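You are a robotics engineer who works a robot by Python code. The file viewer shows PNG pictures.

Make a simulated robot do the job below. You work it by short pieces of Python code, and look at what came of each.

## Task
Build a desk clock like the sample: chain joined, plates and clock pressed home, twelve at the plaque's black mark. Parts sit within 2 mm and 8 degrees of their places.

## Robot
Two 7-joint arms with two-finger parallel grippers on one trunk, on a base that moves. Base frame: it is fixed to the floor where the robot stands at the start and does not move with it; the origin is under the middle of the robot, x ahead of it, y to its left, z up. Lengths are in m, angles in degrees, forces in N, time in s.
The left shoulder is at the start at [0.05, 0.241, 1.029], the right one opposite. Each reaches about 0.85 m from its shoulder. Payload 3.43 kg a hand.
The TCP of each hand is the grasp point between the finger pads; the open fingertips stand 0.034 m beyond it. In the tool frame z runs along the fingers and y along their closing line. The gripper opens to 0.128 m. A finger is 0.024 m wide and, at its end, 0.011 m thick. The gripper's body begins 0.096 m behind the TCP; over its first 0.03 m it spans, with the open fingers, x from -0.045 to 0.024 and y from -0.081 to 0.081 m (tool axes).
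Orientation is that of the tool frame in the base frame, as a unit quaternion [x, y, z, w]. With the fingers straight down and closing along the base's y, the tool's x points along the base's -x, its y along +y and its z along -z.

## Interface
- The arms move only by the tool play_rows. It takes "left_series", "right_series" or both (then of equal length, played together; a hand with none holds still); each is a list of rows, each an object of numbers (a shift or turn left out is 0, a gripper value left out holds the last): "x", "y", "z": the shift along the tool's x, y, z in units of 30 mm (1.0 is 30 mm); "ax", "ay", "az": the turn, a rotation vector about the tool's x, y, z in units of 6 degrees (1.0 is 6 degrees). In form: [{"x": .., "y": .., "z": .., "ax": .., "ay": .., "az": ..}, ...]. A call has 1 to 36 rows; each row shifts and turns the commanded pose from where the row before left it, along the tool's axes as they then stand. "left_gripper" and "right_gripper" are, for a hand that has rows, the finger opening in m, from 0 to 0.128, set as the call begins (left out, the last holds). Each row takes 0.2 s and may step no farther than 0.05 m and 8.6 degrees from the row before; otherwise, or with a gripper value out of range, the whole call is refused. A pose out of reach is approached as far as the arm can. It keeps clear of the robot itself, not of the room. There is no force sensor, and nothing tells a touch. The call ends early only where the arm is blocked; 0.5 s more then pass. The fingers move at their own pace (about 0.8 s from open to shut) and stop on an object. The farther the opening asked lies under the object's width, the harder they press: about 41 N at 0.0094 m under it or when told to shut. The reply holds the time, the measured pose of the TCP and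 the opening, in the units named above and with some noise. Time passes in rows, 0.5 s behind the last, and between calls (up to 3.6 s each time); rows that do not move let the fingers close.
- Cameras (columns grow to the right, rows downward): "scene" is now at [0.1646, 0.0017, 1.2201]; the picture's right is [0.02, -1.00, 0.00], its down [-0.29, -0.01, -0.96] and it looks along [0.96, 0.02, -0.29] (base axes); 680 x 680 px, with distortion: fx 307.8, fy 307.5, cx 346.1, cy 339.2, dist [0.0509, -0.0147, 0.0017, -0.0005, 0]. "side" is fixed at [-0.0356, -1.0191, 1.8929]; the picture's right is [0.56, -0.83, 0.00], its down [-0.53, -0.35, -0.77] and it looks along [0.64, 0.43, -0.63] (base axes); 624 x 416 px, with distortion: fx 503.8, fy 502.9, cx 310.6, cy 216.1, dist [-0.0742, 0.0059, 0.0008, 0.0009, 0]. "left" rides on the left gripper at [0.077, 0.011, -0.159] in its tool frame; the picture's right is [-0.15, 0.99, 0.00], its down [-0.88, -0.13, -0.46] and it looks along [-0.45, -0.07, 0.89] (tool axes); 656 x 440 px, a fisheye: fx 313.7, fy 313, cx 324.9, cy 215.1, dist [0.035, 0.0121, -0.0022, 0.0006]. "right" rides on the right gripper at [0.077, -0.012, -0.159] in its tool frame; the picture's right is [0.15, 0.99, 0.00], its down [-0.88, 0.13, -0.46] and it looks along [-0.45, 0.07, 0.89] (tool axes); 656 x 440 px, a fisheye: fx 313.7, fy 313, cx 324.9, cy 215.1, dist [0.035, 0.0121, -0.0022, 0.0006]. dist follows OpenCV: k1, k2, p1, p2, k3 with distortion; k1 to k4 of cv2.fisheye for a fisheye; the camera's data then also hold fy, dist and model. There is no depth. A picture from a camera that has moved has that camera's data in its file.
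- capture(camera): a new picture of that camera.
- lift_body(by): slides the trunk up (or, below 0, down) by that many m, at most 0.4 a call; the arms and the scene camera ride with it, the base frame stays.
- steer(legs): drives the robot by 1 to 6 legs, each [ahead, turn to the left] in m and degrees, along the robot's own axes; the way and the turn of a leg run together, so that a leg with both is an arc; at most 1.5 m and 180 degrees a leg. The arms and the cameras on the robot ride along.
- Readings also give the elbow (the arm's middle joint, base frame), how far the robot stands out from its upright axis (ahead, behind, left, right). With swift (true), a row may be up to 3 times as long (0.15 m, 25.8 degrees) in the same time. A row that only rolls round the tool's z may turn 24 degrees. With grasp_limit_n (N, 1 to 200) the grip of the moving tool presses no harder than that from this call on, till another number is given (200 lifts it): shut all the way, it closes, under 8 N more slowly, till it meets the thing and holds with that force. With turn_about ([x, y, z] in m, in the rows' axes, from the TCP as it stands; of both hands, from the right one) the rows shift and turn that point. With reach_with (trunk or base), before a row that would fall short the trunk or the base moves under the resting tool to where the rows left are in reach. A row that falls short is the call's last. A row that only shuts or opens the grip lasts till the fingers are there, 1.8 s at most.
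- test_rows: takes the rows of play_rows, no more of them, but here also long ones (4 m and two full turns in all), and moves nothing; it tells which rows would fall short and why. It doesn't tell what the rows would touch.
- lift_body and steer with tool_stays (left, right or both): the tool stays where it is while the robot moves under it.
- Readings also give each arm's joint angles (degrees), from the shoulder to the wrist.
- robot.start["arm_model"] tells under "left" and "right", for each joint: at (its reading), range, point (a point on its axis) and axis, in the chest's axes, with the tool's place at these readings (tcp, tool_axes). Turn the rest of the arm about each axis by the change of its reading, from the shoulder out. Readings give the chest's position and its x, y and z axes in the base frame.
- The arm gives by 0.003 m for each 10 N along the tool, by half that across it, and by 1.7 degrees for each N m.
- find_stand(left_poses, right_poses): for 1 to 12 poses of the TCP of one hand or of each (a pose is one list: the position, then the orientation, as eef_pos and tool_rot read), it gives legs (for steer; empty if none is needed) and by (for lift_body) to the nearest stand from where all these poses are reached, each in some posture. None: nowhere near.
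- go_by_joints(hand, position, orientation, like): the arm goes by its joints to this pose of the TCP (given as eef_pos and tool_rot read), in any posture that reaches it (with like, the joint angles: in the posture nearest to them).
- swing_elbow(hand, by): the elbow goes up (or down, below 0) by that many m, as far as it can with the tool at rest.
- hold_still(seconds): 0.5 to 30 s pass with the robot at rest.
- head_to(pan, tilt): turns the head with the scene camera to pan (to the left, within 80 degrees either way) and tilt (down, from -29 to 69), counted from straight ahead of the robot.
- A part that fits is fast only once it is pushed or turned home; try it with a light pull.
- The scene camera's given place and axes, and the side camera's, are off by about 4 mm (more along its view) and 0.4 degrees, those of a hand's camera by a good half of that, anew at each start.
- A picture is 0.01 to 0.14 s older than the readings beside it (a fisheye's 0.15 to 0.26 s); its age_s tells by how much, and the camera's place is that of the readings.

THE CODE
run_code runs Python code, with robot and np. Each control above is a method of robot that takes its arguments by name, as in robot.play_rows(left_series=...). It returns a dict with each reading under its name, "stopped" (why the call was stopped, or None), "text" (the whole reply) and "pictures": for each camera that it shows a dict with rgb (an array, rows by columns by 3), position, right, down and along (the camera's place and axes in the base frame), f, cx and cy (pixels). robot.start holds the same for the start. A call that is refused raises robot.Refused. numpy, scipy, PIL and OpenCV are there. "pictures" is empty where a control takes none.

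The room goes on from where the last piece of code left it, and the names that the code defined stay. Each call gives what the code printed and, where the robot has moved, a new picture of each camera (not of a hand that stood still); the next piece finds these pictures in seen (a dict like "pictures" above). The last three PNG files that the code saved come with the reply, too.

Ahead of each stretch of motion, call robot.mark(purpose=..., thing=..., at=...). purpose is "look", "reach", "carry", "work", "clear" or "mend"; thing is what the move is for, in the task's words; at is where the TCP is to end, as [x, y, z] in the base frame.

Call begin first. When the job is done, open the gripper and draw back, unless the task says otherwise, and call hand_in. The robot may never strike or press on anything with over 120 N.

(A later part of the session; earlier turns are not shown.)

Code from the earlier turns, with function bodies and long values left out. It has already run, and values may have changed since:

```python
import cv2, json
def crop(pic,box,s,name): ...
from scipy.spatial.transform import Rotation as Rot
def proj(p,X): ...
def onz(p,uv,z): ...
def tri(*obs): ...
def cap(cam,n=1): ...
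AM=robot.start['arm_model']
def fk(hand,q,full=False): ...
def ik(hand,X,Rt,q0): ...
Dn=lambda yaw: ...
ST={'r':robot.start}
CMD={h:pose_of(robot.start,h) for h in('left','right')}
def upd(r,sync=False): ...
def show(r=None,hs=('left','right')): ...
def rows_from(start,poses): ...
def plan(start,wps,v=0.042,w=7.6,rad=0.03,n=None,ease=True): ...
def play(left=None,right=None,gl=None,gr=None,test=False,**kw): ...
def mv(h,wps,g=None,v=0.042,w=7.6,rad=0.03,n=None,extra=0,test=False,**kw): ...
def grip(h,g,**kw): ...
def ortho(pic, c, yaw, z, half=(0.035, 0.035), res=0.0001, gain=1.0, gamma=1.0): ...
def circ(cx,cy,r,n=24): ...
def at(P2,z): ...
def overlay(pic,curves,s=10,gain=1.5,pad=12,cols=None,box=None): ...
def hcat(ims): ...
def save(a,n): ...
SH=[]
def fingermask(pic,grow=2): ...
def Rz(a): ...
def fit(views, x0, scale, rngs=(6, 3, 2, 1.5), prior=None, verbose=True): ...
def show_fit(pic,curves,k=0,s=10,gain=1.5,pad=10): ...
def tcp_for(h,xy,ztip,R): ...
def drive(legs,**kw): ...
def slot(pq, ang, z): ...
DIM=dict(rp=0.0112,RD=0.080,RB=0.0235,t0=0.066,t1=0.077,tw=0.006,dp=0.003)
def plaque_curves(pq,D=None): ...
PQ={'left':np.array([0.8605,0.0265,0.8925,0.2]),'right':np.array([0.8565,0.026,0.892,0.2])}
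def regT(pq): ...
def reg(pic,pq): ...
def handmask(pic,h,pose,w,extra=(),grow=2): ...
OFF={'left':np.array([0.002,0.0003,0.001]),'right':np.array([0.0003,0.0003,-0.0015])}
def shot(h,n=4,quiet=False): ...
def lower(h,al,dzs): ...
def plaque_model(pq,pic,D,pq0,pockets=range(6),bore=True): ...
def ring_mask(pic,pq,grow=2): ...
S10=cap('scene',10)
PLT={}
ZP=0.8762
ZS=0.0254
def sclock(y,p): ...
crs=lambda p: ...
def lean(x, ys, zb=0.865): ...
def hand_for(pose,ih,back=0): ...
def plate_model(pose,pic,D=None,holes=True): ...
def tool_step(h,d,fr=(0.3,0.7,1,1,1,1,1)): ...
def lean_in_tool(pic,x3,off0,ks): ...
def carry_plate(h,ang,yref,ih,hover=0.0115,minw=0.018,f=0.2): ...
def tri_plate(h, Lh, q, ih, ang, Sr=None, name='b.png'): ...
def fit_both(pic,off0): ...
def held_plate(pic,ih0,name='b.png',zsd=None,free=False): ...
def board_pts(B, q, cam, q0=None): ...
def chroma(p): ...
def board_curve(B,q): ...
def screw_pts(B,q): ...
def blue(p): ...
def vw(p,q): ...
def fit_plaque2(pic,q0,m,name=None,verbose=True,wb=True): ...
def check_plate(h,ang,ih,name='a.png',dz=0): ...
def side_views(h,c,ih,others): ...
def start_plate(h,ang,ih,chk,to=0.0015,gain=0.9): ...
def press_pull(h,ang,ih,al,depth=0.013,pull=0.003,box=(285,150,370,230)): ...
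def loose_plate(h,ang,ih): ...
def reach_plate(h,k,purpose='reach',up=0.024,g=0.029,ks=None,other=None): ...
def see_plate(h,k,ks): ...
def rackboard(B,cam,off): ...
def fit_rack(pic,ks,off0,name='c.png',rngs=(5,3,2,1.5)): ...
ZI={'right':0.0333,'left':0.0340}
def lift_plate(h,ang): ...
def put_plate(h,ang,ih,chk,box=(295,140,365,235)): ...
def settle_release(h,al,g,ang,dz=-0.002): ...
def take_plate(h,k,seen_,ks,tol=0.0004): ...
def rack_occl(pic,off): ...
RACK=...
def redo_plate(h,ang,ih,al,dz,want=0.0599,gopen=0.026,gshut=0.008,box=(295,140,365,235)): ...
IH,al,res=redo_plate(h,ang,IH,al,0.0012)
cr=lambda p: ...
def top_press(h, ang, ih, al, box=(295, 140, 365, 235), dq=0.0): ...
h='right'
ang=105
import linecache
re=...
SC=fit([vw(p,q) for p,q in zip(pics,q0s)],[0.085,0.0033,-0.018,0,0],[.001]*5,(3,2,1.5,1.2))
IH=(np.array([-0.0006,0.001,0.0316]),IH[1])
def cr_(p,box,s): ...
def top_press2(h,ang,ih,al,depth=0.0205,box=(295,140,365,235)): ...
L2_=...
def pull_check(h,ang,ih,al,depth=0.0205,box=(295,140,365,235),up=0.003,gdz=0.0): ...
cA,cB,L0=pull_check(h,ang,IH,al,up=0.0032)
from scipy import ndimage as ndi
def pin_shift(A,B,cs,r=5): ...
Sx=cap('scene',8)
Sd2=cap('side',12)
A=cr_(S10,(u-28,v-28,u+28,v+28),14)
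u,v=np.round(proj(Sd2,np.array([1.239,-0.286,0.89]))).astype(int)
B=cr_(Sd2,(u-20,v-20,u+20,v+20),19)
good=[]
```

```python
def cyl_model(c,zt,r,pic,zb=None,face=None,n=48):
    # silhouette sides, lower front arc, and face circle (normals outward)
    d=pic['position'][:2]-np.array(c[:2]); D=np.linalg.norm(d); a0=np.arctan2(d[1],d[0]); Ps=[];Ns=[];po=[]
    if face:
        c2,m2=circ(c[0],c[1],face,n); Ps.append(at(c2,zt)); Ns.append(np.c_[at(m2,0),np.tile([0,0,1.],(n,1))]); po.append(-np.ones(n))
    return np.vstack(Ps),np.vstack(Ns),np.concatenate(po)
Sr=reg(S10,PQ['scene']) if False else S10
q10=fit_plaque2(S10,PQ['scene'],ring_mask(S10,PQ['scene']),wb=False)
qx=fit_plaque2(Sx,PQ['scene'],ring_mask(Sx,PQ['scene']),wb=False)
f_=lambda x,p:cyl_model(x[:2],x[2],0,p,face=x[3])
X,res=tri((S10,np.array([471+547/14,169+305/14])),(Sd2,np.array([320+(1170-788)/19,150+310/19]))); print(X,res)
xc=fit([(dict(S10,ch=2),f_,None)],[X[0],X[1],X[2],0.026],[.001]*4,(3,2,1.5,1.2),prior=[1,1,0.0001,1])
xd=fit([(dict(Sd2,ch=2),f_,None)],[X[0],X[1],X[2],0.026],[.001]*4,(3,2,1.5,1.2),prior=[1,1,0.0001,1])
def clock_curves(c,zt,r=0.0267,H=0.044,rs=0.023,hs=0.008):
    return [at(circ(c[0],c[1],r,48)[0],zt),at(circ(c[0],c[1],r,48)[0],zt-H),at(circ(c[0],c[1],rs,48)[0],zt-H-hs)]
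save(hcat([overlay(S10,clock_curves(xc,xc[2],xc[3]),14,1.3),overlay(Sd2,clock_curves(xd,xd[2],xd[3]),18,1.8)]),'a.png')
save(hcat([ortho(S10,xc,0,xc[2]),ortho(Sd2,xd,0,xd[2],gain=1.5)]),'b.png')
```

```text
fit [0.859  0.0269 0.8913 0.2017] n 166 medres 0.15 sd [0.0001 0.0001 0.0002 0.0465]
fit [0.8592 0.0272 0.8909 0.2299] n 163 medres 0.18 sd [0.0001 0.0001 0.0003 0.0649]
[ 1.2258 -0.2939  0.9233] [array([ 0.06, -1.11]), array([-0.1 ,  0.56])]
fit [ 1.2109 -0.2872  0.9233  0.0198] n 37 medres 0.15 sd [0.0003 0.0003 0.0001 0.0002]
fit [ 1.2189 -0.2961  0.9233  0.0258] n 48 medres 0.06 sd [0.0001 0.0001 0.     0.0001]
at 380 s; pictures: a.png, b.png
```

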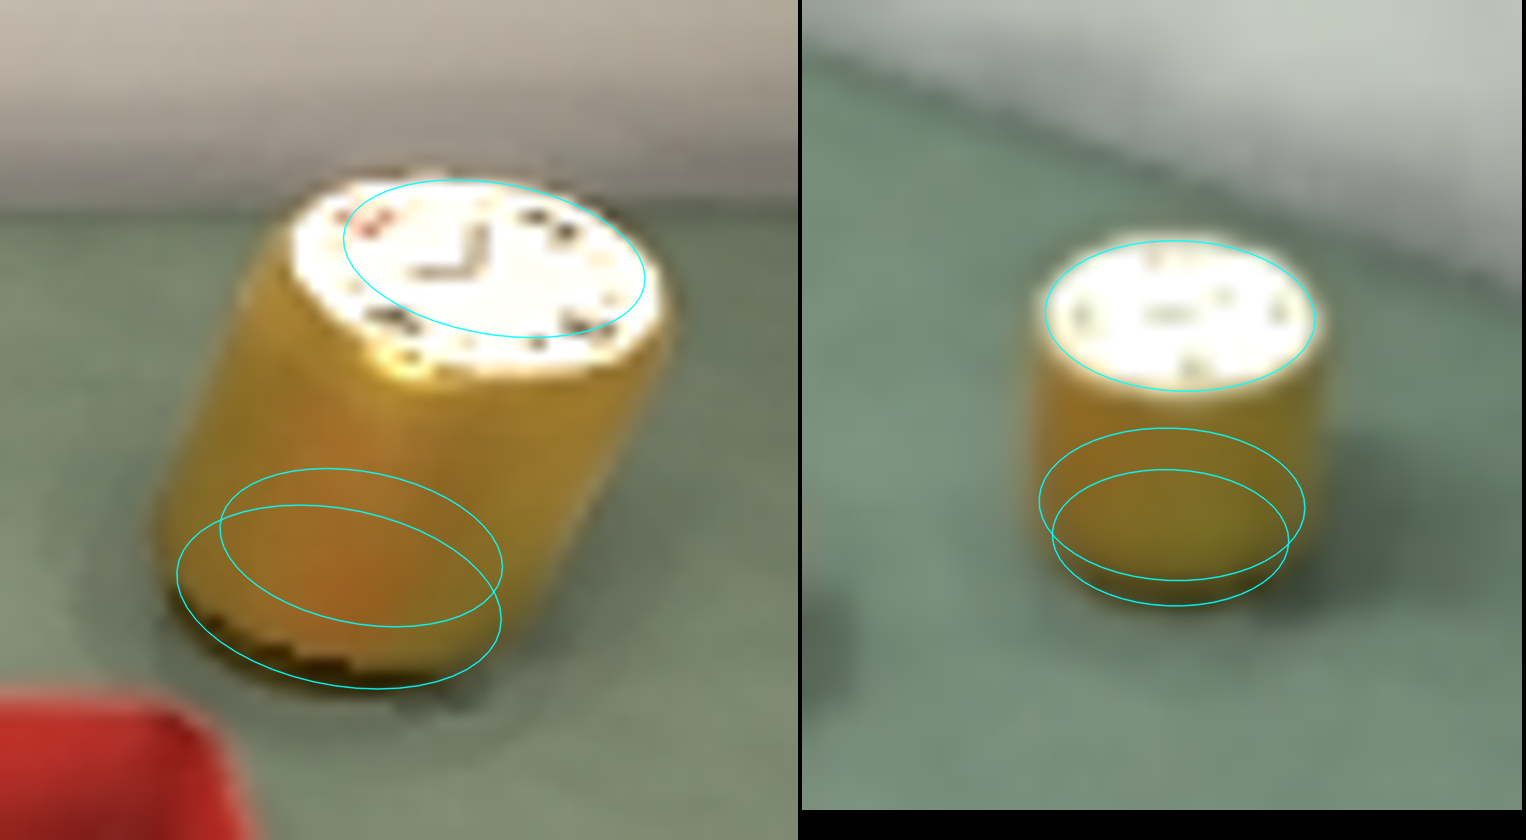

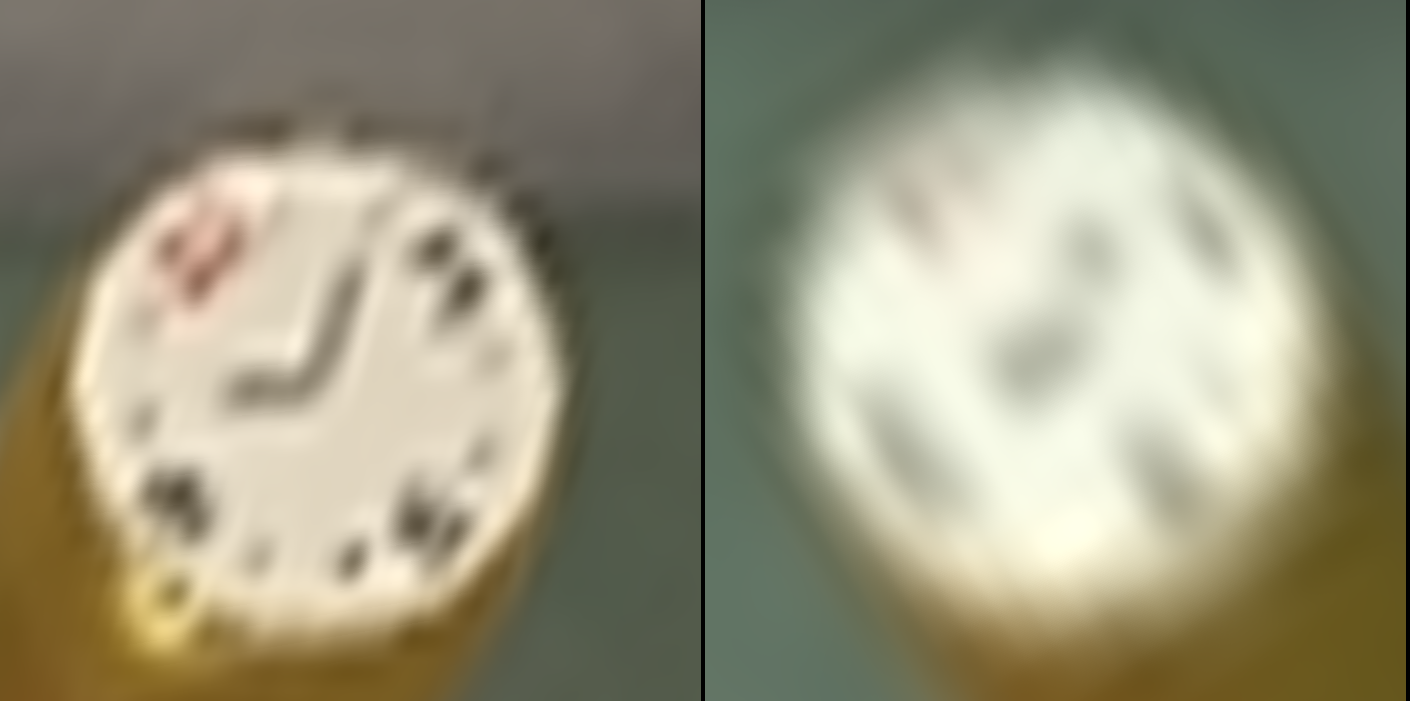

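```python
def cyl_model(c,zt,pic,rf=None,r=None,H=None,rs=None,zb=None,n=48):
    d=pic['position'][:2]-np.array(c[:2]); D=np.linalg.norm(d); a0=np.arctan2(d[1],d[0]); Ps=[];Ns=[];po=[]
    if rf:
        c2,m2=circ(c[0],c[1],rf,n); Ps.append(at(c2,zt)); Ns.append(np.c_[at(m2,0),np.tile([0,0,1.],(n,1))]); po.append(-np.ones(n))
    if r:
        for sg in(-1,1):
            a=a0+sg*np.arccos(r/D); nn=np.array([np.cos(a),np.sin(a),0]); zs=np.linspace(zt-0.006,zt-H+0.006,14)
            Ps.append(np.c_[np.tile(np.array(c[:2])+r*nn[:2],(14,1)),zs]); Ns.append(np.tile(np.r_[nn,np.cross([0,0,1.],nn)],(14,1))); po.append(np.ones(14))
    return np.vstack(Ps),np.vstack(Ns),np.concatenate(po)
xs=[]
for p in (S10,Sd2):
    pb=dict(p,ch=2)
    x=fit([(pb,lambda x,p:cyl_model(x[:2],0.918,p,rf=x[2]),None)],[*onz(p,np.array([510.1,190.8]) if p is S10 else np.array([340.1,166.3]),0.918)[:2],0.025],[.001]*3,(1.5,1.2,1.2))
    xs.append(x)
    x2=fit([(pb,lambda y,p:cyl_model(y[:2],0.918,p,r=y[2],H=0.044),None)],[x[0],x[1],0.027],[.001]*3,(1.5,1.2,1.2),prior=[.001,.001,1])
cen=[proj(p,np.r_[x[:2],0.918]) for p,x in zip((S10,Sd2),xs)]
print(tri((S10,cen[0]),(Sd2,cen[1])))
save(hcat([overlay(S10,clock_curves(xs[0],0.918,0.027,0.046,0.023,0.012),14,1.1),overlay(Sd2,clock_curves(xs[1],0.918,0.027,0.046,0.023,0.012),18,1.6)]),'a.png')
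# wall foot, card edge
print('wall',onz(S10,np.array([470,186.]),0.859),onz(S10,np.array([530,186.5]),0.859),'card foot',onz(S10,np.array([550,193.]),0.859),onz(S10,np.array([592,237.]),0.859))
qt=lambda R:[float(v) for v in Rot.from_matrix(R).as_quat()]
P=lambda x,y,z,yaw:[x,y,z]+qt(Dn(yaw))
ps=[P(1.036,0.128,0.915,0),P(1.036,0.128,0.98,0),P(0.905,0.015,0.927,75),P(0.905,0.015,0.98,75),P(1.222,-0.293,0.938,-20),P(1.222,-0.293,1.0,-20),P(0.859,0.027,0.935,-60),P(0.859,0.027,1.01,-60)]
print(robot.find_stand(right_poses=ps))
print(ST['r']['text'])
```

```text
fit [ 1.2205 -0.2917  0.0203] n 40 medres 0.18 sd [0.0003 0.0003 0.0002]
fit [ 1.2207 -0.2901  0.027 ] n 28 medres 0.26 sd [0.0014 0.0008 0.0003]
fit [ 1.2258 -0.2921  0.0259] n 48 medres 0.06 sd [0.0001 0.0001 0.0001]
fit [ 1.2259 -0.2922  0.0274] n 25 medres 0.12 sd [0.0005 0.0003 0.0002]
(array([ 1.224 , -0.2929,  0.9176]), [array([ 0.04, -0.79]), array([-0.08,  0.41])])
wall [ 1.3576 -0.2641  0.859 ] [ 1.3541 -0.4031  0.859 ] card foot [ 1.3259 -0.4393  0.859 ] [ 1.1646 -0.4657  0.859 ]
{'stopped': None, 'text': 'legs: [[0.075, 0.0], [0.0, 15.0]]\nby: 0.0', 'legs': [[0.075, 0.0], [0.0, 15.0]], 'by': 0.0, 'pictures': {}}
t: 379.9
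left_eef_pos: [0.8529, 0.3352, 1.0154]
left_tool_rot: [-0.01, 1.0, 0.002, 0.0]
left_grip_width: 0.0243
left_joint angles: [108.3, 67.6, -87.6, 115.4, 104.9, -104.4, 49.9]
left_elbow: [0.6493, 0.5413, 1.1756]
right_eef_pos: [0.8477, 0.0721, 0.9502]
right_tool_rot: [-0.135, 0.991, 0.002, -0.002]
right_grip_width: 0.0201
right_joint angles: [95.6, 5.4, -85.6, 96.3, -83.8, 94.2, -103.2]
right_elbow: [0.8425, -0.2266, 1.1625]
right joints allow a turn about the tool's z of: [280.0, -70.0]
trunk travel left (down, up): [-0.299, 0.102]
robot x, y, heading: [0.4784, 0.0135, 1.0]
stands out: [0.429, 0.28, 0.583, 0.303]
chest position: [0.4789, 0.0171, 1.1304]
chest axes: [[0.9998, 0.0197, -0.0002], [-0.0197, 0.9998, 0.0], [0.0002, 0.0, 1.0]]
head pan, tilt: [-0.1, 55.0]
at 380 s; pictures: scene, side, a.png
```

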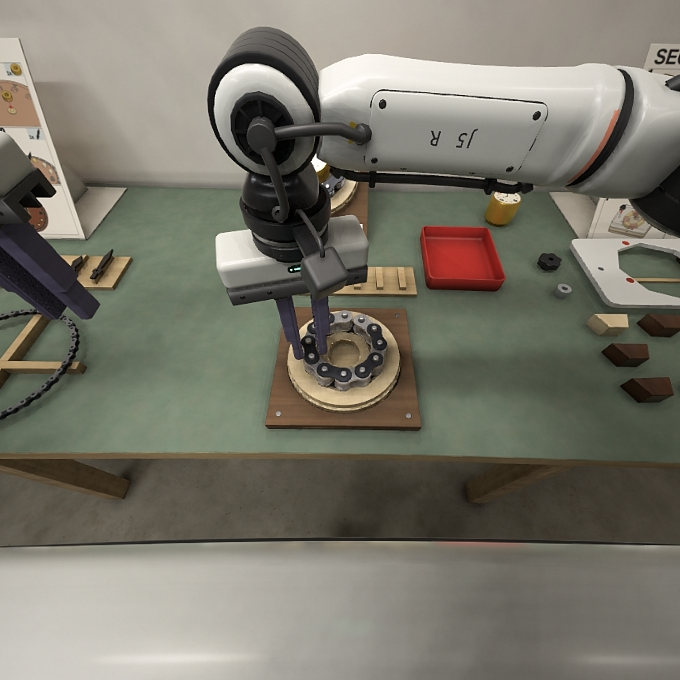

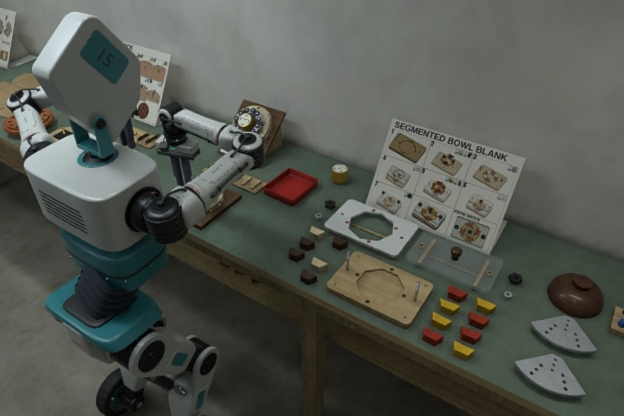

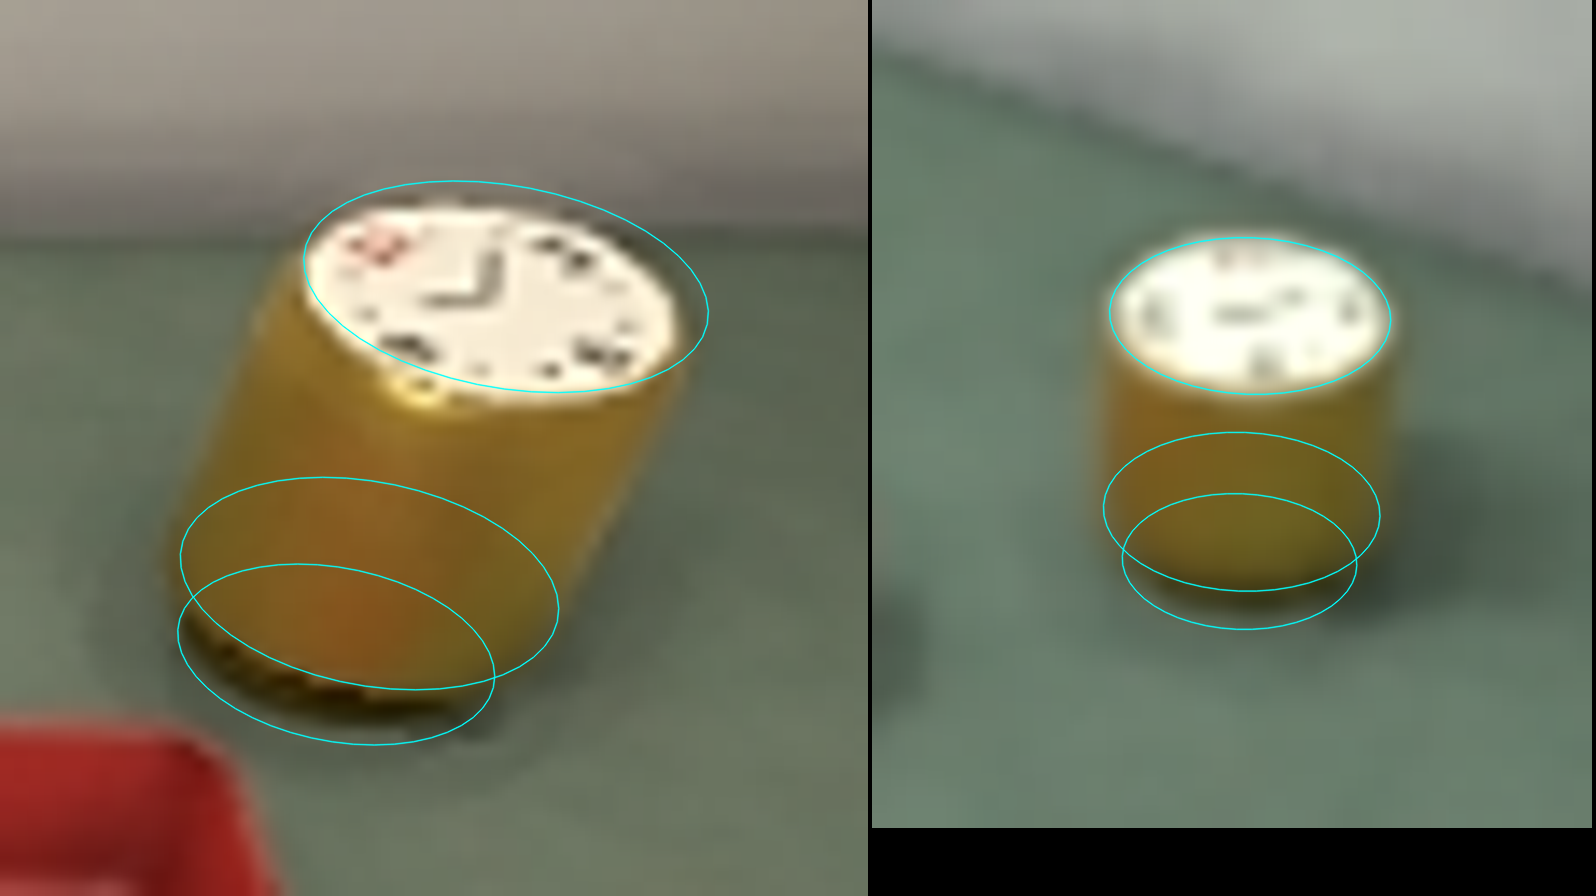

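```python
pb=dict(S10,ch=2)
c0=onz(S10,np.array([471+547/14-.5,169+305/14-.5]),0.912)
x=fit([(pb,lambda x,p:cyl_model(x[:2],0.912,p,rf=x[2]),None)],[c0[0],c0[1],0.025],[.001]*3,(2,1.5,1.2,1.2))
cen=[proj(S10,np.r_[x[:2],0.912]),proj(Sd2,np.r_[xs[1][:2],0.918])]
print(tri((S10,cen[0]),(Sd2,cen[1])))
save(hcat([overlay(S10,clock_curves(x,0.912,0.027,0.044,0.023,0.009),14,1.1),ortho(S10,x,0,0.912)]),'a.png')
print(AM['right']['range'])
def to_chest(X,R,head,cz=1.1304,b=(0.4784,0.0135)):
    M=Rz(head); c=np.array([b[0],b[1],cz])+M@[0.0005,0.0036,0]; return M.T@(np.array(X)-c),M.T@R
q=np.array(ST['r']['right_joint angles'])
print(fk('right',q)[0],to_chest(ST['r']['right_eef_pos'],np.eye(3),1.1)[0])
tg=[('plate',(1.036,0.128,0.98),0),('plate',(1.036,0.128,0.915),0),('slot',(0.905,0.015,0.98),75),('slot',(0.905,0.015,0.927),75),('clk',(1.23,-0.294,1.0),-20),('clk',(1.23,-0.294,0.933),-20),('bore',(0.859,0.027,1.01),-60),('bore',(0.859,0.027,0.935),-60)]
for head in (30,36,42,48):
    qq=q.copy(); print('head',head)
    for nm,X,yaw in tg:
        Xc,Rc=to_chest(X,Dn(yaw),head); qq,e=ik('right',Xc,Rc,qq); pts=fk('right',qq,True)[2]
        print('  ',nm,X[2],np.round(qq).astype(int),round(e,1),'elbow',np.round(Rz(head)@pts[3]+[0.4784,0.0135,1.13],2))
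```

```text
fit [ 1.2462 -0.3071  0.0244] n 11 medres 0.18 sd [0.0014 0.0009 0.001 ]
(array([ 1.2214, -0.295 ,  0.9238]), [array([-0.05,  1.06]), array([ 0.1 , -0.54])])
[[-66.0, 170.0], [-23.0, 147.0], [-147.0, 147.0], [2.0, 144.0], [-164.0, 164.0], [-115.0, 115.0], [-172.0, 172.0]]
[ 0.3713  0.0492 -0.1797] [ 0.3699  0.0479 -0.1802]
head 30
   plate 0.98 [  98   31  -87   78  -85   99 -103] 0.0 elbow [ 0.95 -0.16  1.17]
   plate 0.915 [  92   32  -89   80  -89   92 -103] 0.0 elbow [ 0.95 -0.16  1.14]
   slot 0.98 [  96   55  -80  122  -79  101 -156] 0.0 elbow [ 0.93 -0.28  1.15]
   slot 0.927 [  90   56  -84  124  -86   95 -157] 0.0 elbow [ 0.93 -0.29  1.13]
   clk 1.0 [ 104   45  -94    8  -94  100 -168] 0.4 elbow [ 0.94 -0.23  1.18]
   clk 0.933 [  96   55  -92   25  -91   94 -159] 0.0 elbow [ 0.93 -0.28  1.15]
   bore 1.01 [119  50 -97 126 -67  91 -15] 0.0 elbow [ 0.92 -0.27  1.23]
   bore 0.935 [ 111   51 -104  130  -79   84  -13] 0.0 elbow [ 0.93 -0.27  1.2 ]
head 36
   plate 0.98 [  98   42  -86   85  -85   99 -100] 0.0 elbow [ 0.97 -0.16  1.16]
   plate 0.915 [ 92  43 -89  88 -89  92 -99] 0.0 elbow [ 0.97 -0.17  1.14]
   slot 0.98 [  97   64  -79  127  -77  101 -154] 0.0 elbow [ 0.94 -0.28  1.15]
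   slot 0.927 [  91   65  -84  129  -85   95 -155] 0.0 elbow [ 0.94 -0.29  1.13]
   clk 1.0 [ 105   64  -89   31 -100  103 -159] 0.0 elbow [ 0.94 -0.29  1.17]
   clk 0.933 [  95   69  -89   38  -94   95 -155] 0.0 elbow [ 0.93 -0.3   1.14]
   bore 1.01 [116  59 -93 131 -67  96 -11] 0.0 elbow [ 0.94 -0.26  1.21]
   bore 0.935 [107  60 -99 135 -80  88 -10] 0.0 elbow [ 0.95 -0.26  1.18]
head 42
   plate 0.98 [ 98  52 -86  92 -85 100 -97] 0.0 elbow [ 0.98 -0.17  1.16]
   plate 0.915 [ 92  53 -89  94 -89  93 -96] 0.0 elbow [ 0.99 -0.17  1.14]
   slot 0.98 [  98   73  -79  132  -76  102 -153] 0.0 elbow [ 0.95 -0.28  1.15]
   slot 0.927 [  92   75  -84  134  -85   95 -153] 0.0 elbow [ 0.95 -0.28  1.13]
   clk 1.0 [ 106   76  -85   39 -104  106 -157] 0.0 elbow [ 0.94 -0.29  1.16]
   clk 0.933 [  96   80  -88   44  -95   96 -154] 0.0 elbow [ 0.93 -0.31  1.14]
   bore 1.01 [116  67 -90 136 -66  99  -8] 0.0 elbow [ 0.96 -0.26  1.19]
   bore 0.935 [106  69 -97 140 -80  91  -7] 0.0 elbow [ 0.96 -0.26  1.16]
head 48
   plate 0.98 [ 98  62 -85  99 -84 101 -94] 0.0 elbow [ 1.   -0.17  1.15]
   plate 0.915 [ 92  63 -88 101 -89  93 -94] 0.0 elbow [ 1.   -0.17  1.13]
   slot 0.98 [ 100   84  -79  137  -74  103 -152] 0.0 elbow [ 0.95 -0.28  1.14]
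   slot 0.927 [  93   86  -85  139  -84   95 -153] 0.0 elbow [ 0.95 -0.28  1.13]
   clk 1.0 [ 106   86  -79   43 -110  109 -158] 0.0 elbow [ 0.95 -0.29  1.15]
   clk 0.933 [  98   90  -88   48  -97   97 -155] 0.0 elbow [ 0.93 -0.3   1.13]
   bore 1.01 [115  76 -86 140 -64 103  -5] 0.0 elbow [ 0.97 -0.25  1.17]
   bore 0.935 [ 41  67 -25 144 -85 115  -4] 4.5 elbow [ 0.97 -0.22  1.04]
at 380 s; pictures: a.png
```

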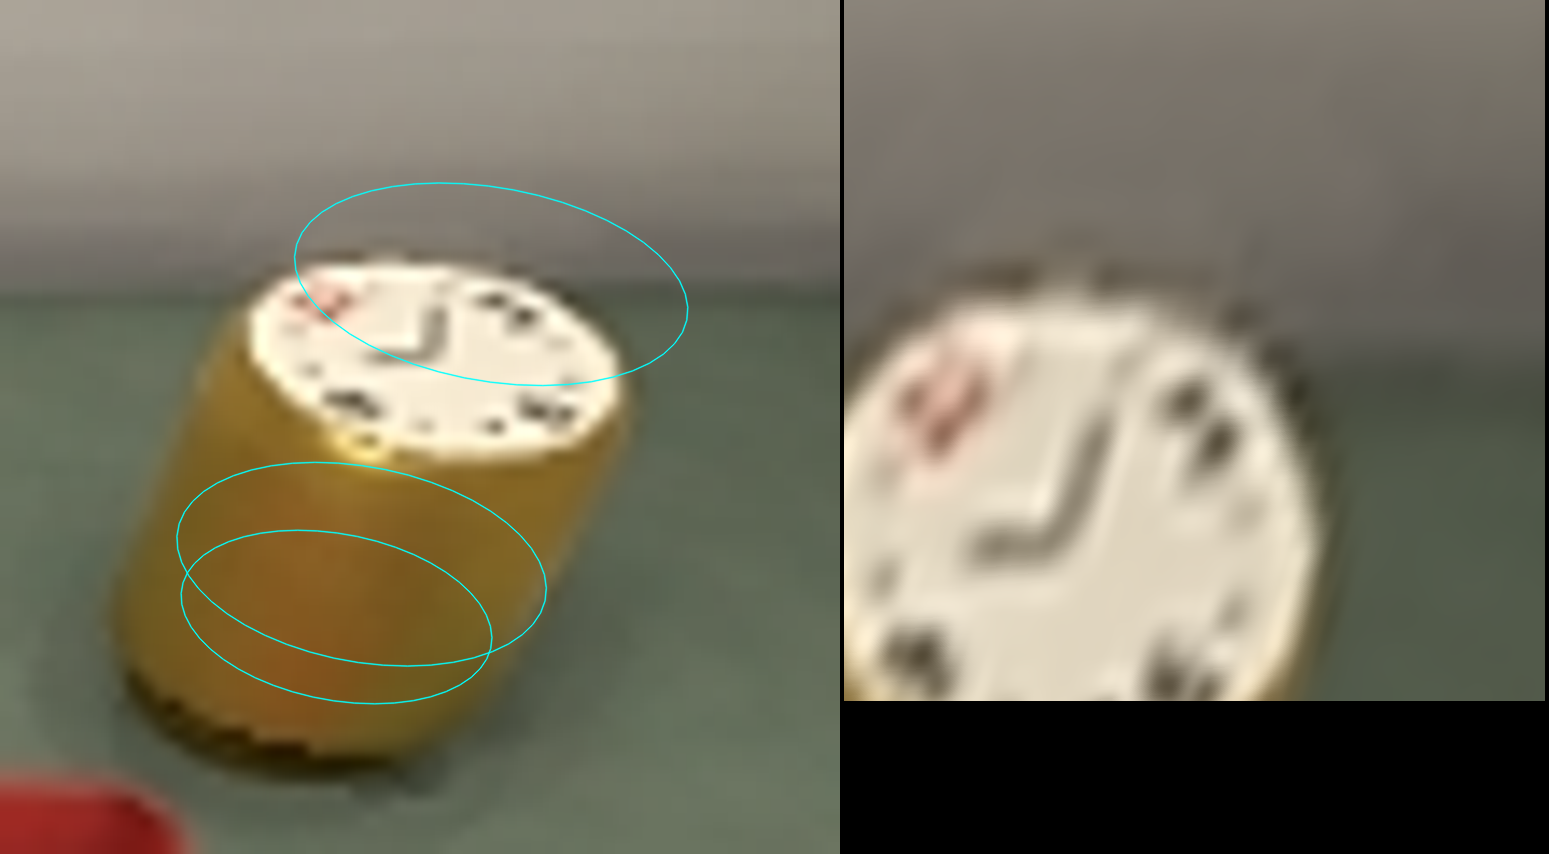

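```python
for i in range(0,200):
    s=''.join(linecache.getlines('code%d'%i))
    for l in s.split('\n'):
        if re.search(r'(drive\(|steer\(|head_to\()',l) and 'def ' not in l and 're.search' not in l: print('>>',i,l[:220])
x=fit([(pb,lambda x,p:cyl_model(x[:2],0.912,p,rf=x[2]),None)],[1.2267,-0.2922,0.025],[.001]*3,(2,1.5,1.2,1.2))
cen=[proj(S10,np.r_[x[:2],0.912]),proj(Sd2,np.r_[xs[1][:2],0.918])]
print(tri((S10,cen[0]),(Sd2,cen[1]))); XC=x.copy()
save(hcat([overlay(S10,clock_curves(x,0.912,0.027,0.044,0.023,0.009),14,1.1),ortho(S10,x,0,0.912)]),'a.png')
crop(np.clip(Sd2['f32']*1.8,0,255).astype(np.uint8),(0,150,400,416),3,'b.png')
print('legs',onz(Sx,np.array([[128,482.],[122,499],[468,483],[472,503]]),0.0))
print(robot.start['text'][:1500] if 'text' in robot.start else robot.start.keys())
```

```text
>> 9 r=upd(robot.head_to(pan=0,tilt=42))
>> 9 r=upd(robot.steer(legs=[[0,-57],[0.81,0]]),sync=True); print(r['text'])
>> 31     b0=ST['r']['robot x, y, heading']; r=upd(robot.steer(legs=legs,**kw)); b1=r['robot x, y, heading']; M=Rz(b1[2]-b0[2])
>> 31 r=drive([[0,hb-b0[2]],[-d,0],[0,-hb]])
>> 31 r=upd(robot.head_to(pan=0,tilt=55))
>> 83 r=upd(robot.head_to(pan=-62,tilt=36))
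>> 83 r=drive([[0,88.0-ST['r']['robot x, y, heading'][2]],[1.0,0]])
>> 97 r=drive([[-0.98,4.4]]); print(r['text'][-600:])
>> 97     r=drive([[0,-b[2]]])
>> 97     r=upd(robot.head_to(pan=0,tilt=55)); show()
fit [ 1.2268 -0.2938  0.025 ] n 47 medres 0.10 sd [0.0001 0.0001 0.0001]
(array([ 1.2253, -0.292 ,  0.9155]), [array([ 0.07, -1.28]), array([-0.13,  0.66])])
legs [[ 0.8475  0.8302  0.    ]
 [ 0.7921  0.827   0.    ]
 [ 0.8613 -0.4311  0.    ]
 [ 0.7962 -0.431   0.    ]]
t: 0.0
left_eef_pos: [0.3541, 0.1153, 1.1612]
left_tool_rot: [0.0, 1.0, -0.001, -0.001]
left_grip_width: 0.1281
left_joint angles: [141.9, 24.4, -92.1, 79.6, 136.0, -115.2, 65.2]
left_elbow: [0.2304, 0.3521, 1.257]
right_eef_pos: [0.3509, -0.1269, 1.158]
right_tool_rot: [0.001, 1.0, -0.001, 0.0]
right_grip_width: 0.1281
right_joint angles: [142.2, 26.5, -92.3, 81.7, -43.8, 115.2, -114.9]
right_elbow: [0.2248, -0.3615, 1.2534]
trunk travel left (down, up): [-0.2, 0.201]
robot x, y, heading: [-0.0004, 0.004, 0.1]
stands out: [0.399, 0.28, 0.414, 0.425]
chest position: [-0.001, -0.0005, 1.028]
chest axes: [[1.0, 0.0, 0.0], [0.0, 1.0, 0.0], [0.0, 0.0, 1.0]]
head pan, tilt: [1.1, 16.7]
at 380 s; pictures: a.png, b.png
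```

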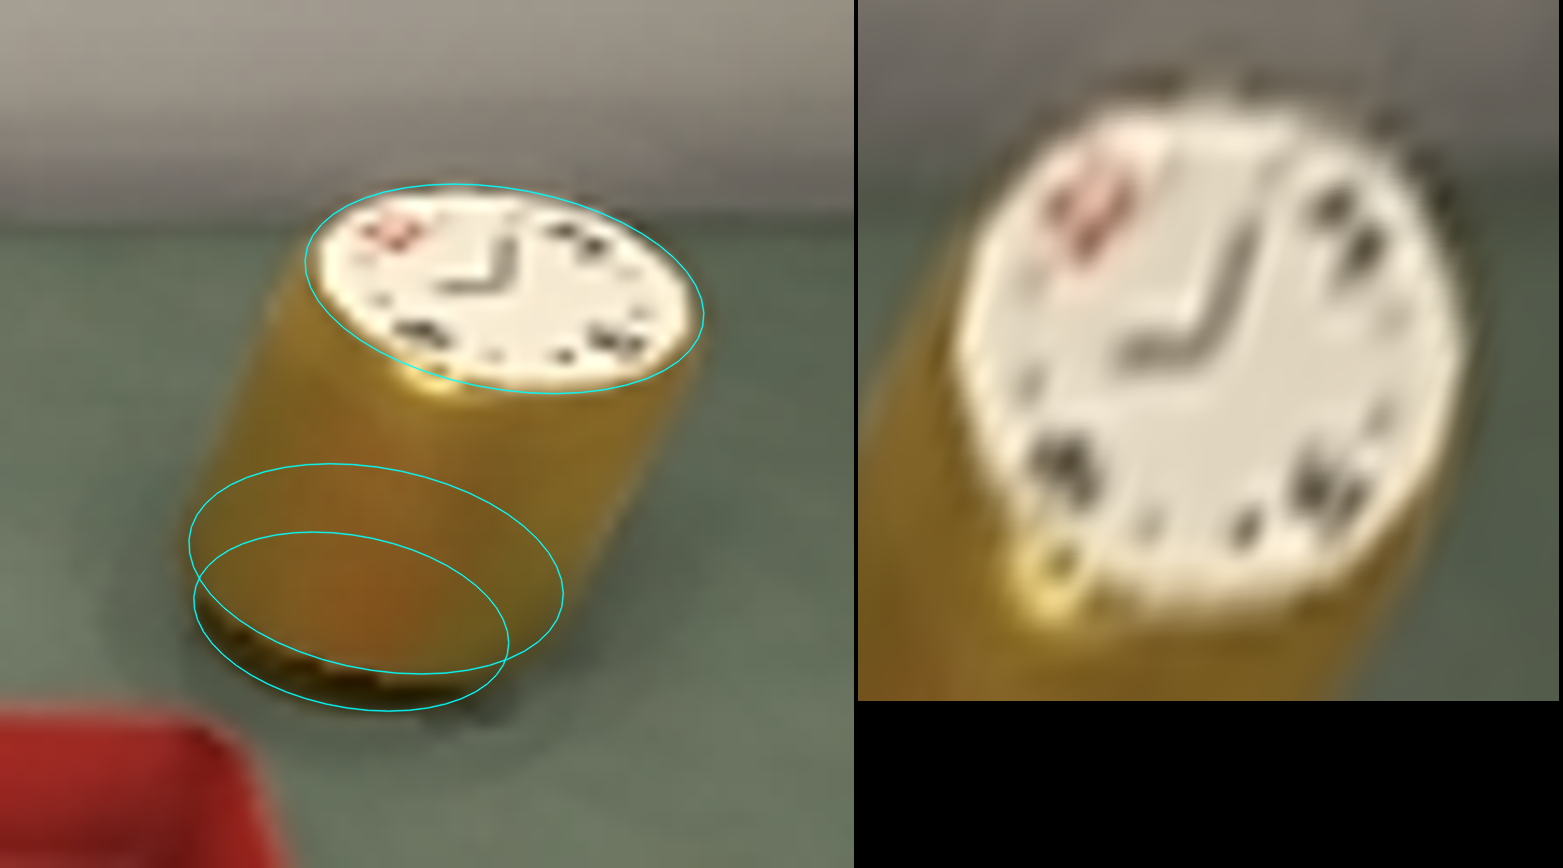

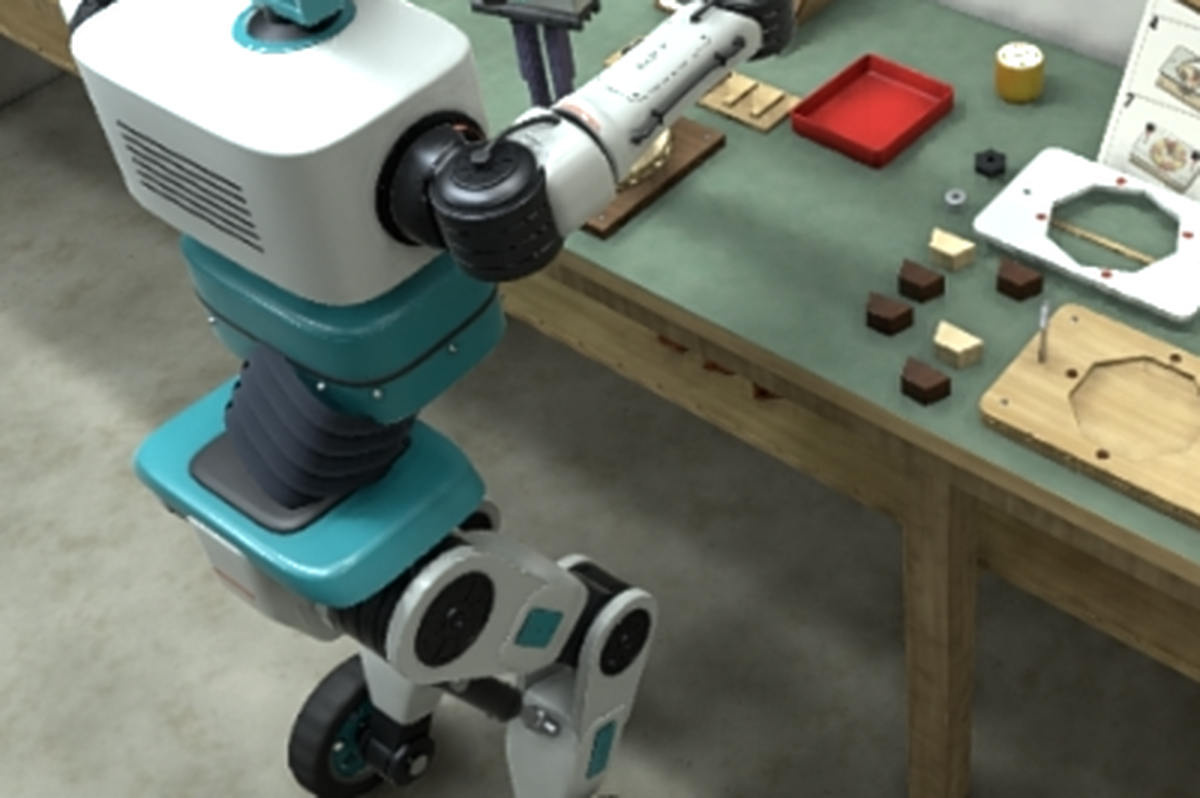

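```python
settle_release(h,al,0.029,105)
p0,R0=CMD[h]
robot.mark(purpose='clear',thing='plate',at=[float(v) for v in p0+[0,0,0.04]])
mv(h,[(p0+[0,0,0.04],R0)],extra=1)
La=shot('right'); 
keep=(CMD[h][0].copy(),CMD[h][1].copy())
robot.mark(purpose='reach',thing='stand for the last plate and the clock',at=[float(v) for v in keep[0]])
r=drive([[0,35.0]],tool_stays='right'); CMD['right']=keep; print(r['stopped'])
robot.mark(purpose='look',thing='plaque, last plate and clock',at=[float(v) for v in keep[0]])
r=upd(robot.head_to(pan=-38,tilt=55)); print(r['text'])
Lb=shot('right')
```

```text
shot 174 cmd [0.8505 0.0692 0.9855] cam-cmd [-0.4  4.4  1.1] [ 0.02 -0.03  0.21] read-cmd [-0.5  4.2  0.1] [0.1  0.13 0.11] grip 0.0291
t 387.7 stopped None base [0.4775, 0.0175, 35.7] chest [0.4786, 0.0172, 1.1287] out [0.429, 0.28, 0.583, 0.524]
left [0.6068 0.4905 1.0168] yaw 35.64 err mm [ 3.2 -4.7 -3.2] deg [-0.03  0.11  0.24] grip 0.0243 [107.8, 67.5, -86.7, 115.3, 105.0, -104.7, 50.0]
right [0.8502 0.0702 0.9865] yaw 15.29 err mm [  98.5 -204.9    1. ] deg [  0.1   -0.21 -34.81] grip 0.0291 [100.3, 48.7, -81.0, 127.7, -74.4, 98.9, -78.9]
None
t: 389.2
left_eef_pos: [0.6066, 0.4907, 1.0168]
left_tool_rot: [-0.307, 0.952, 0.0, 0.001]
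left_grip_width: 0.0243
left_joint angles: [107.8, 67.6, -86.7, 115.3, 105.0, -104.7, 50.0]
left_elbow: [0.319, 0.5458, 1.173]
right_eef_pos: [0.8501, 0.0704, 0.9865]
right_tool_rot: [-0.133, 0.991, 0.0, 0.001]
right_grip_width: 0.0291
right_joint angles: [100.3, 48.7, -81.0, 127.6, -74.4, 98.9, -79.0]
right_elbow: [0.9625, -0.205, 1.1697]
trunk travel left (down, up): [-0.3, 0.101]
robot x, y, heading: [0.4775, 0.0175, 35.7]
stands out: [0.428, 0.28, 0.583, 0.523]
chest position: [0.4786, 0.0173, 1.1287]
chest axes: [[0.8136, 0.5815, 0.0], [-0.5815, 0.8136, 0.0], [0.0, 0.0, 1.0]]
head pan, tilt: [-38.0, 55.0]
shot 175 cmd [0.8505 0.0692 0.9855] cam-cmd [-0.4  1.2  1.5] [-0.18 -0.23 -0.17] read-cmd [-0.4  1.2  1. ] [ 0.02 -0.11 -0.11] grip 0.0291
at 389 s; pictures: scene, right, left, side
```

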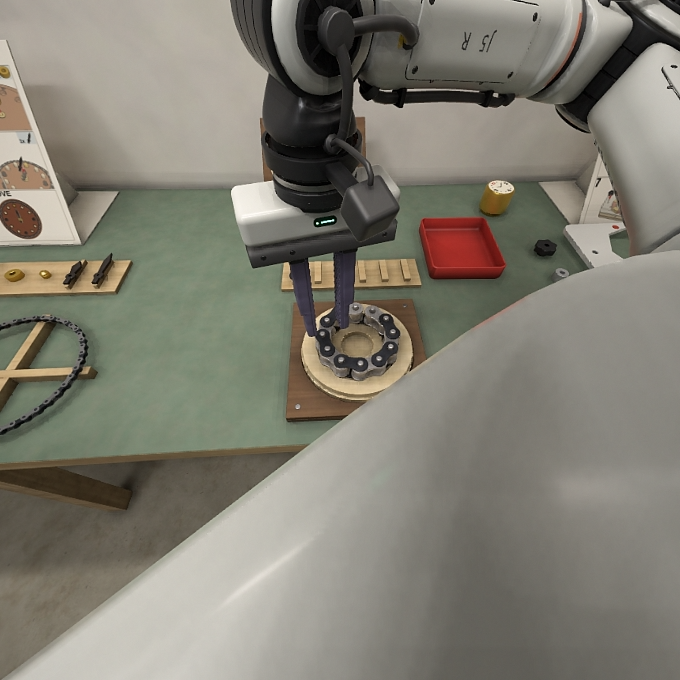

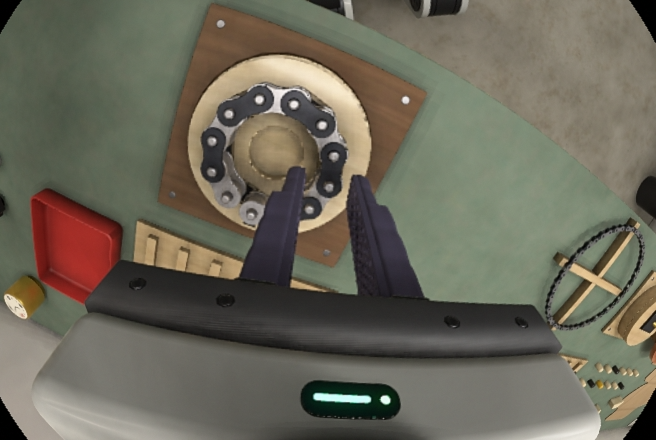

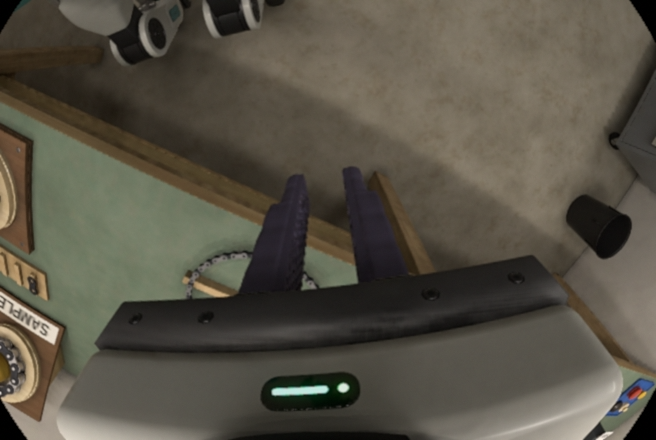

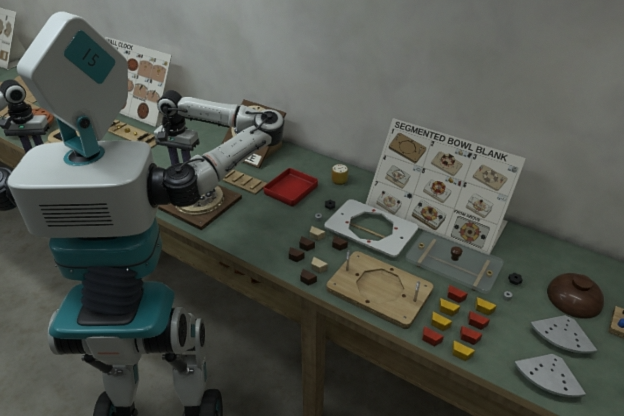

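```python
def wide_plaque(L_,q0,name=None,m=None):
    m=(fingermask(L_,3) if m is None else m)|ring_mask(L_,q0)
    q=fit([(L_,lambda x,p:plaque_model(x,p,DIM,q0,[],True),lambda x,p:m)],q0,[.001,.001,.001,1],(7,5,3),verbose=False,prior=[1,1,1,0.05])
    return fit_plaque2(L_,q,m,name=name,wb=False)
qa=wide_plaque(La,PQ['right']); qb=wide_plaque(Lb,PQ['right']+[0,0.003,0,0],'a.png')
print((qb-qa)*1000)
S11=cap('scene',8)
mch=np.zeros((680,680),np.uint8); cv2.fillPoly(mch,[np.array([[0,670],[330,412],[420,355],[540,280],[680,240],[680,680]])],1)
M,t=regT(qb); hp=(M@Lb['pose'][0]+t,M@Lb['pose'][1]); hm=handmask(S11,h,hp,Lb['grip'],[],4)
qs=wide_plaque(S11,PQ['scene'],'b.png',m=mch|hm)
crop(S11,(305,290,410,395),9,'c.png')
```

```text
fit [0.8621 0.0239 0.8908 0.3048] n 179 medres 0.17 sd [0.0001 0.     0.0001 0.0321]
fit [0.8619 0.0279 0.8898 0.3331] n 165 medres 0.19 sd [0.0001 0.0001 0.0001 0.0417]
[-0.2315  3.99   -0.9991 28.2687]
fit [0.848  0.0284 0.8983 2.5153] n 82 medres 0.32 sd [0.0005 0.0002 0.0011 0.2283]
at 389 s; pictures: a.png, b.png, c.png
```

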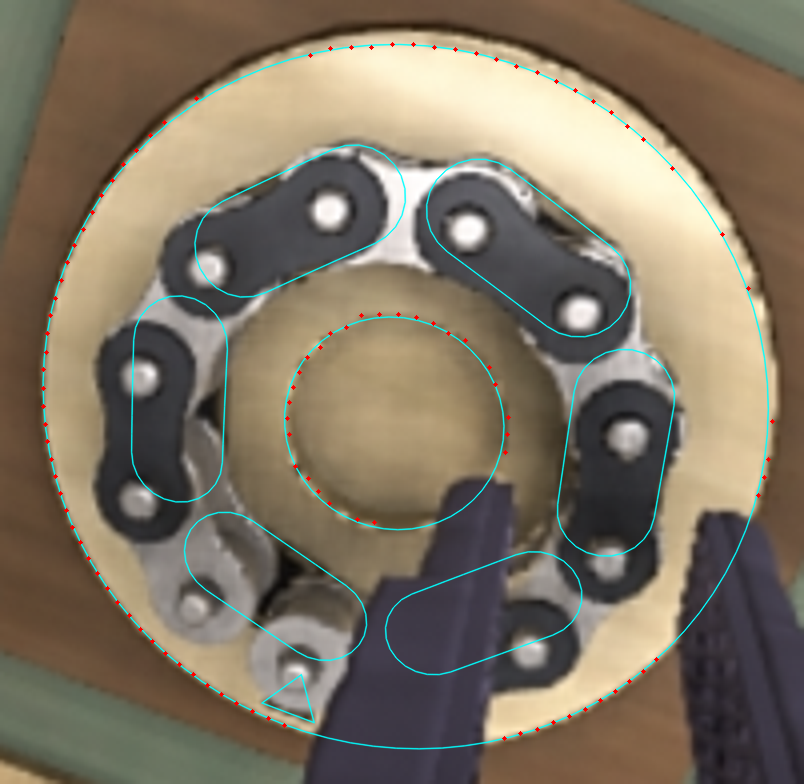

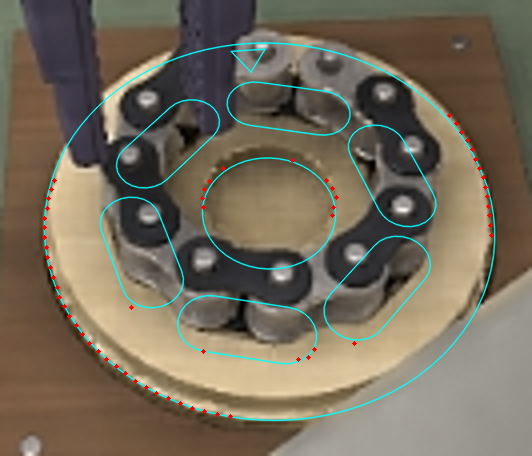

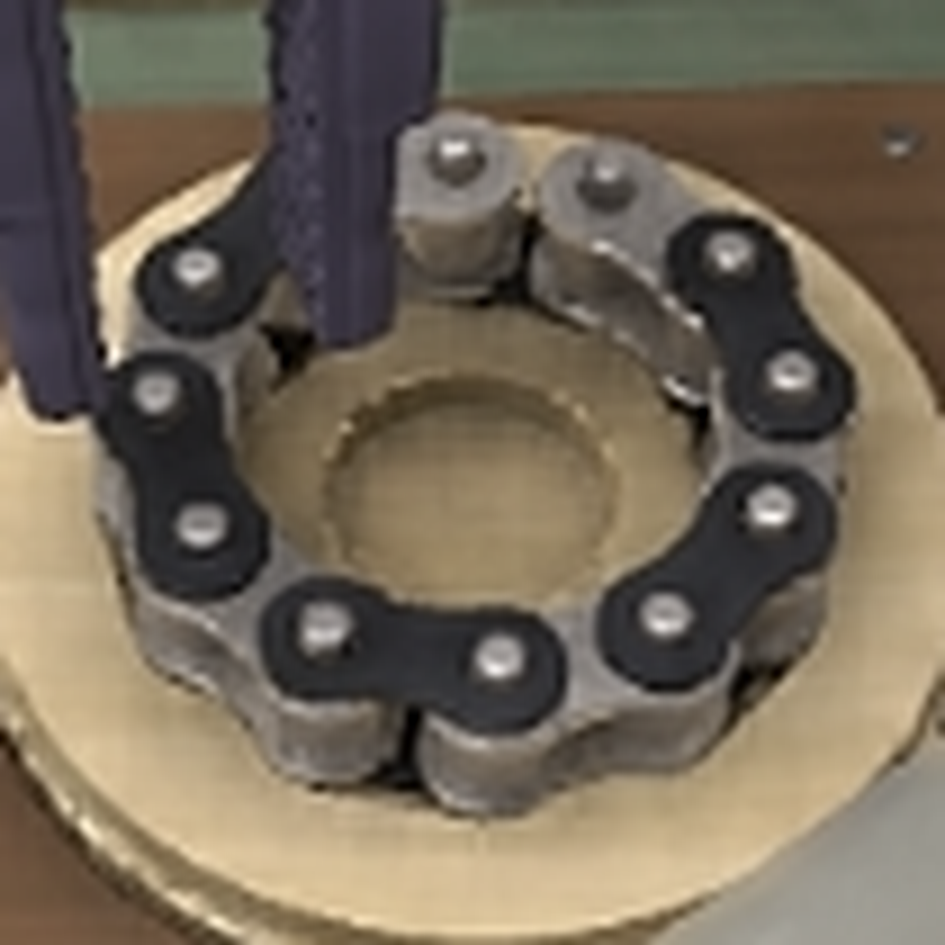

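```python
qs=fit([(S11,lambda x,p:plaque_model(x,p,DIM,PQ['scene'],[],True),lambda x,p:mch|hm|ring_mask(S11,PQ['scene'])),(blue(S11),lambda x,p:(*screw_pts(SC,x),-np.ones(64)),lambda x,p:mch|hm)],PQ['scene'],[.001,.001,.001,1],(2.5,2,1.5,1.2),prior=[1,1,0.002,0.1])
save(show_fit(S11,plaque_curves(qs),0,s=5,gain=1),'a.png')
PQ['right']=qb.copy(); OFF['right']=OFF['right']+(qb-qa)[:3]; print(OFF['right'],ZP)
k=0; c=PLT[k][:2]+OFF[h][:2]; p0,R0=CMD[h]; R=Dn(PLT[k][2]); pre=tcp_for(h,c,ZP+OFF[h][2]+0.007,R)
robot.mark(purpose='reach',thing='plate',at=[float(v) for v in pre-[0,0,0.009]])
p_=plan(CMD[h],[(np.r_[p0[:2]+0.55*(pre-p0)[:2],p0[2]-0.004],Dn(6)),(pre+[0,0,0.028],R),(pre,R)],rad=0.03,w=7.8,v=0.038); p_+=[p_[-1]]*5
r=robot.test_rows(right_series=rows_from(CMD[h],p_)); print(len(p_),r['text'])
if 'every row is in reach' in r['text']:
    play(right=p_); seen_=see_plate(h,k,[0]); show()
```

```text
fit [0.8593 0.0272 0.8904 0.1457] n 100 medres 0.12 sd [0.0001 0.0001 0.0002 0.0459]
[ 0.002  -0.0001 -0.0025] 0.8762
13 every row is in reach
shot 176 cmd [1.0379 0.127  0.9156] cam-cmd [-0.2 -0.3  0.7] [-0.09 -0.08 -0.17] read-cmd [-0.7 -0.4  1.5] [ 0.11 -0.11 -0.23] grip 0.0291
fit [ 0.0002  0.0011 -0.0004] n 142 medres 0.20 sd [0.0001 0.     0.0001]
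fit [1.036  0.1293 0.259 ] n 94 medres 0.17 sd [0.     0.     0.1803]
plate in tool [ 1.9401  2.3681 39.8756] yaw err 0.42837437998861405
t 391.8 stopped None base [0.4775, 0.0175, 35.7] chest [0.4786, 0.0166, 1.1305] out [0.576, 0.28, 0.584, 0.498]
left [0.6066 0.4907 1.0168] yaw 35.75 err mm [ 3.  -4.5 -3.2] deg [ 0.03 -0.11  0.35] grip 0.0243 [107.6, 67.7, -86.8, 115.5, 104.8, -104.5, 50.0]
right [1.0372 0.1266 0.9171] yaw -0.23 err mm [-0.7 -0.4  1.5] deg [ 0.11 -0.11 -0.23] grip 0.0291 [91.1, 42.1, -87.4, 87.3, -89.5, 93.3, -99.0]
at 392 s; pictures: scene, right, side, a.png, c.png, b.png
```

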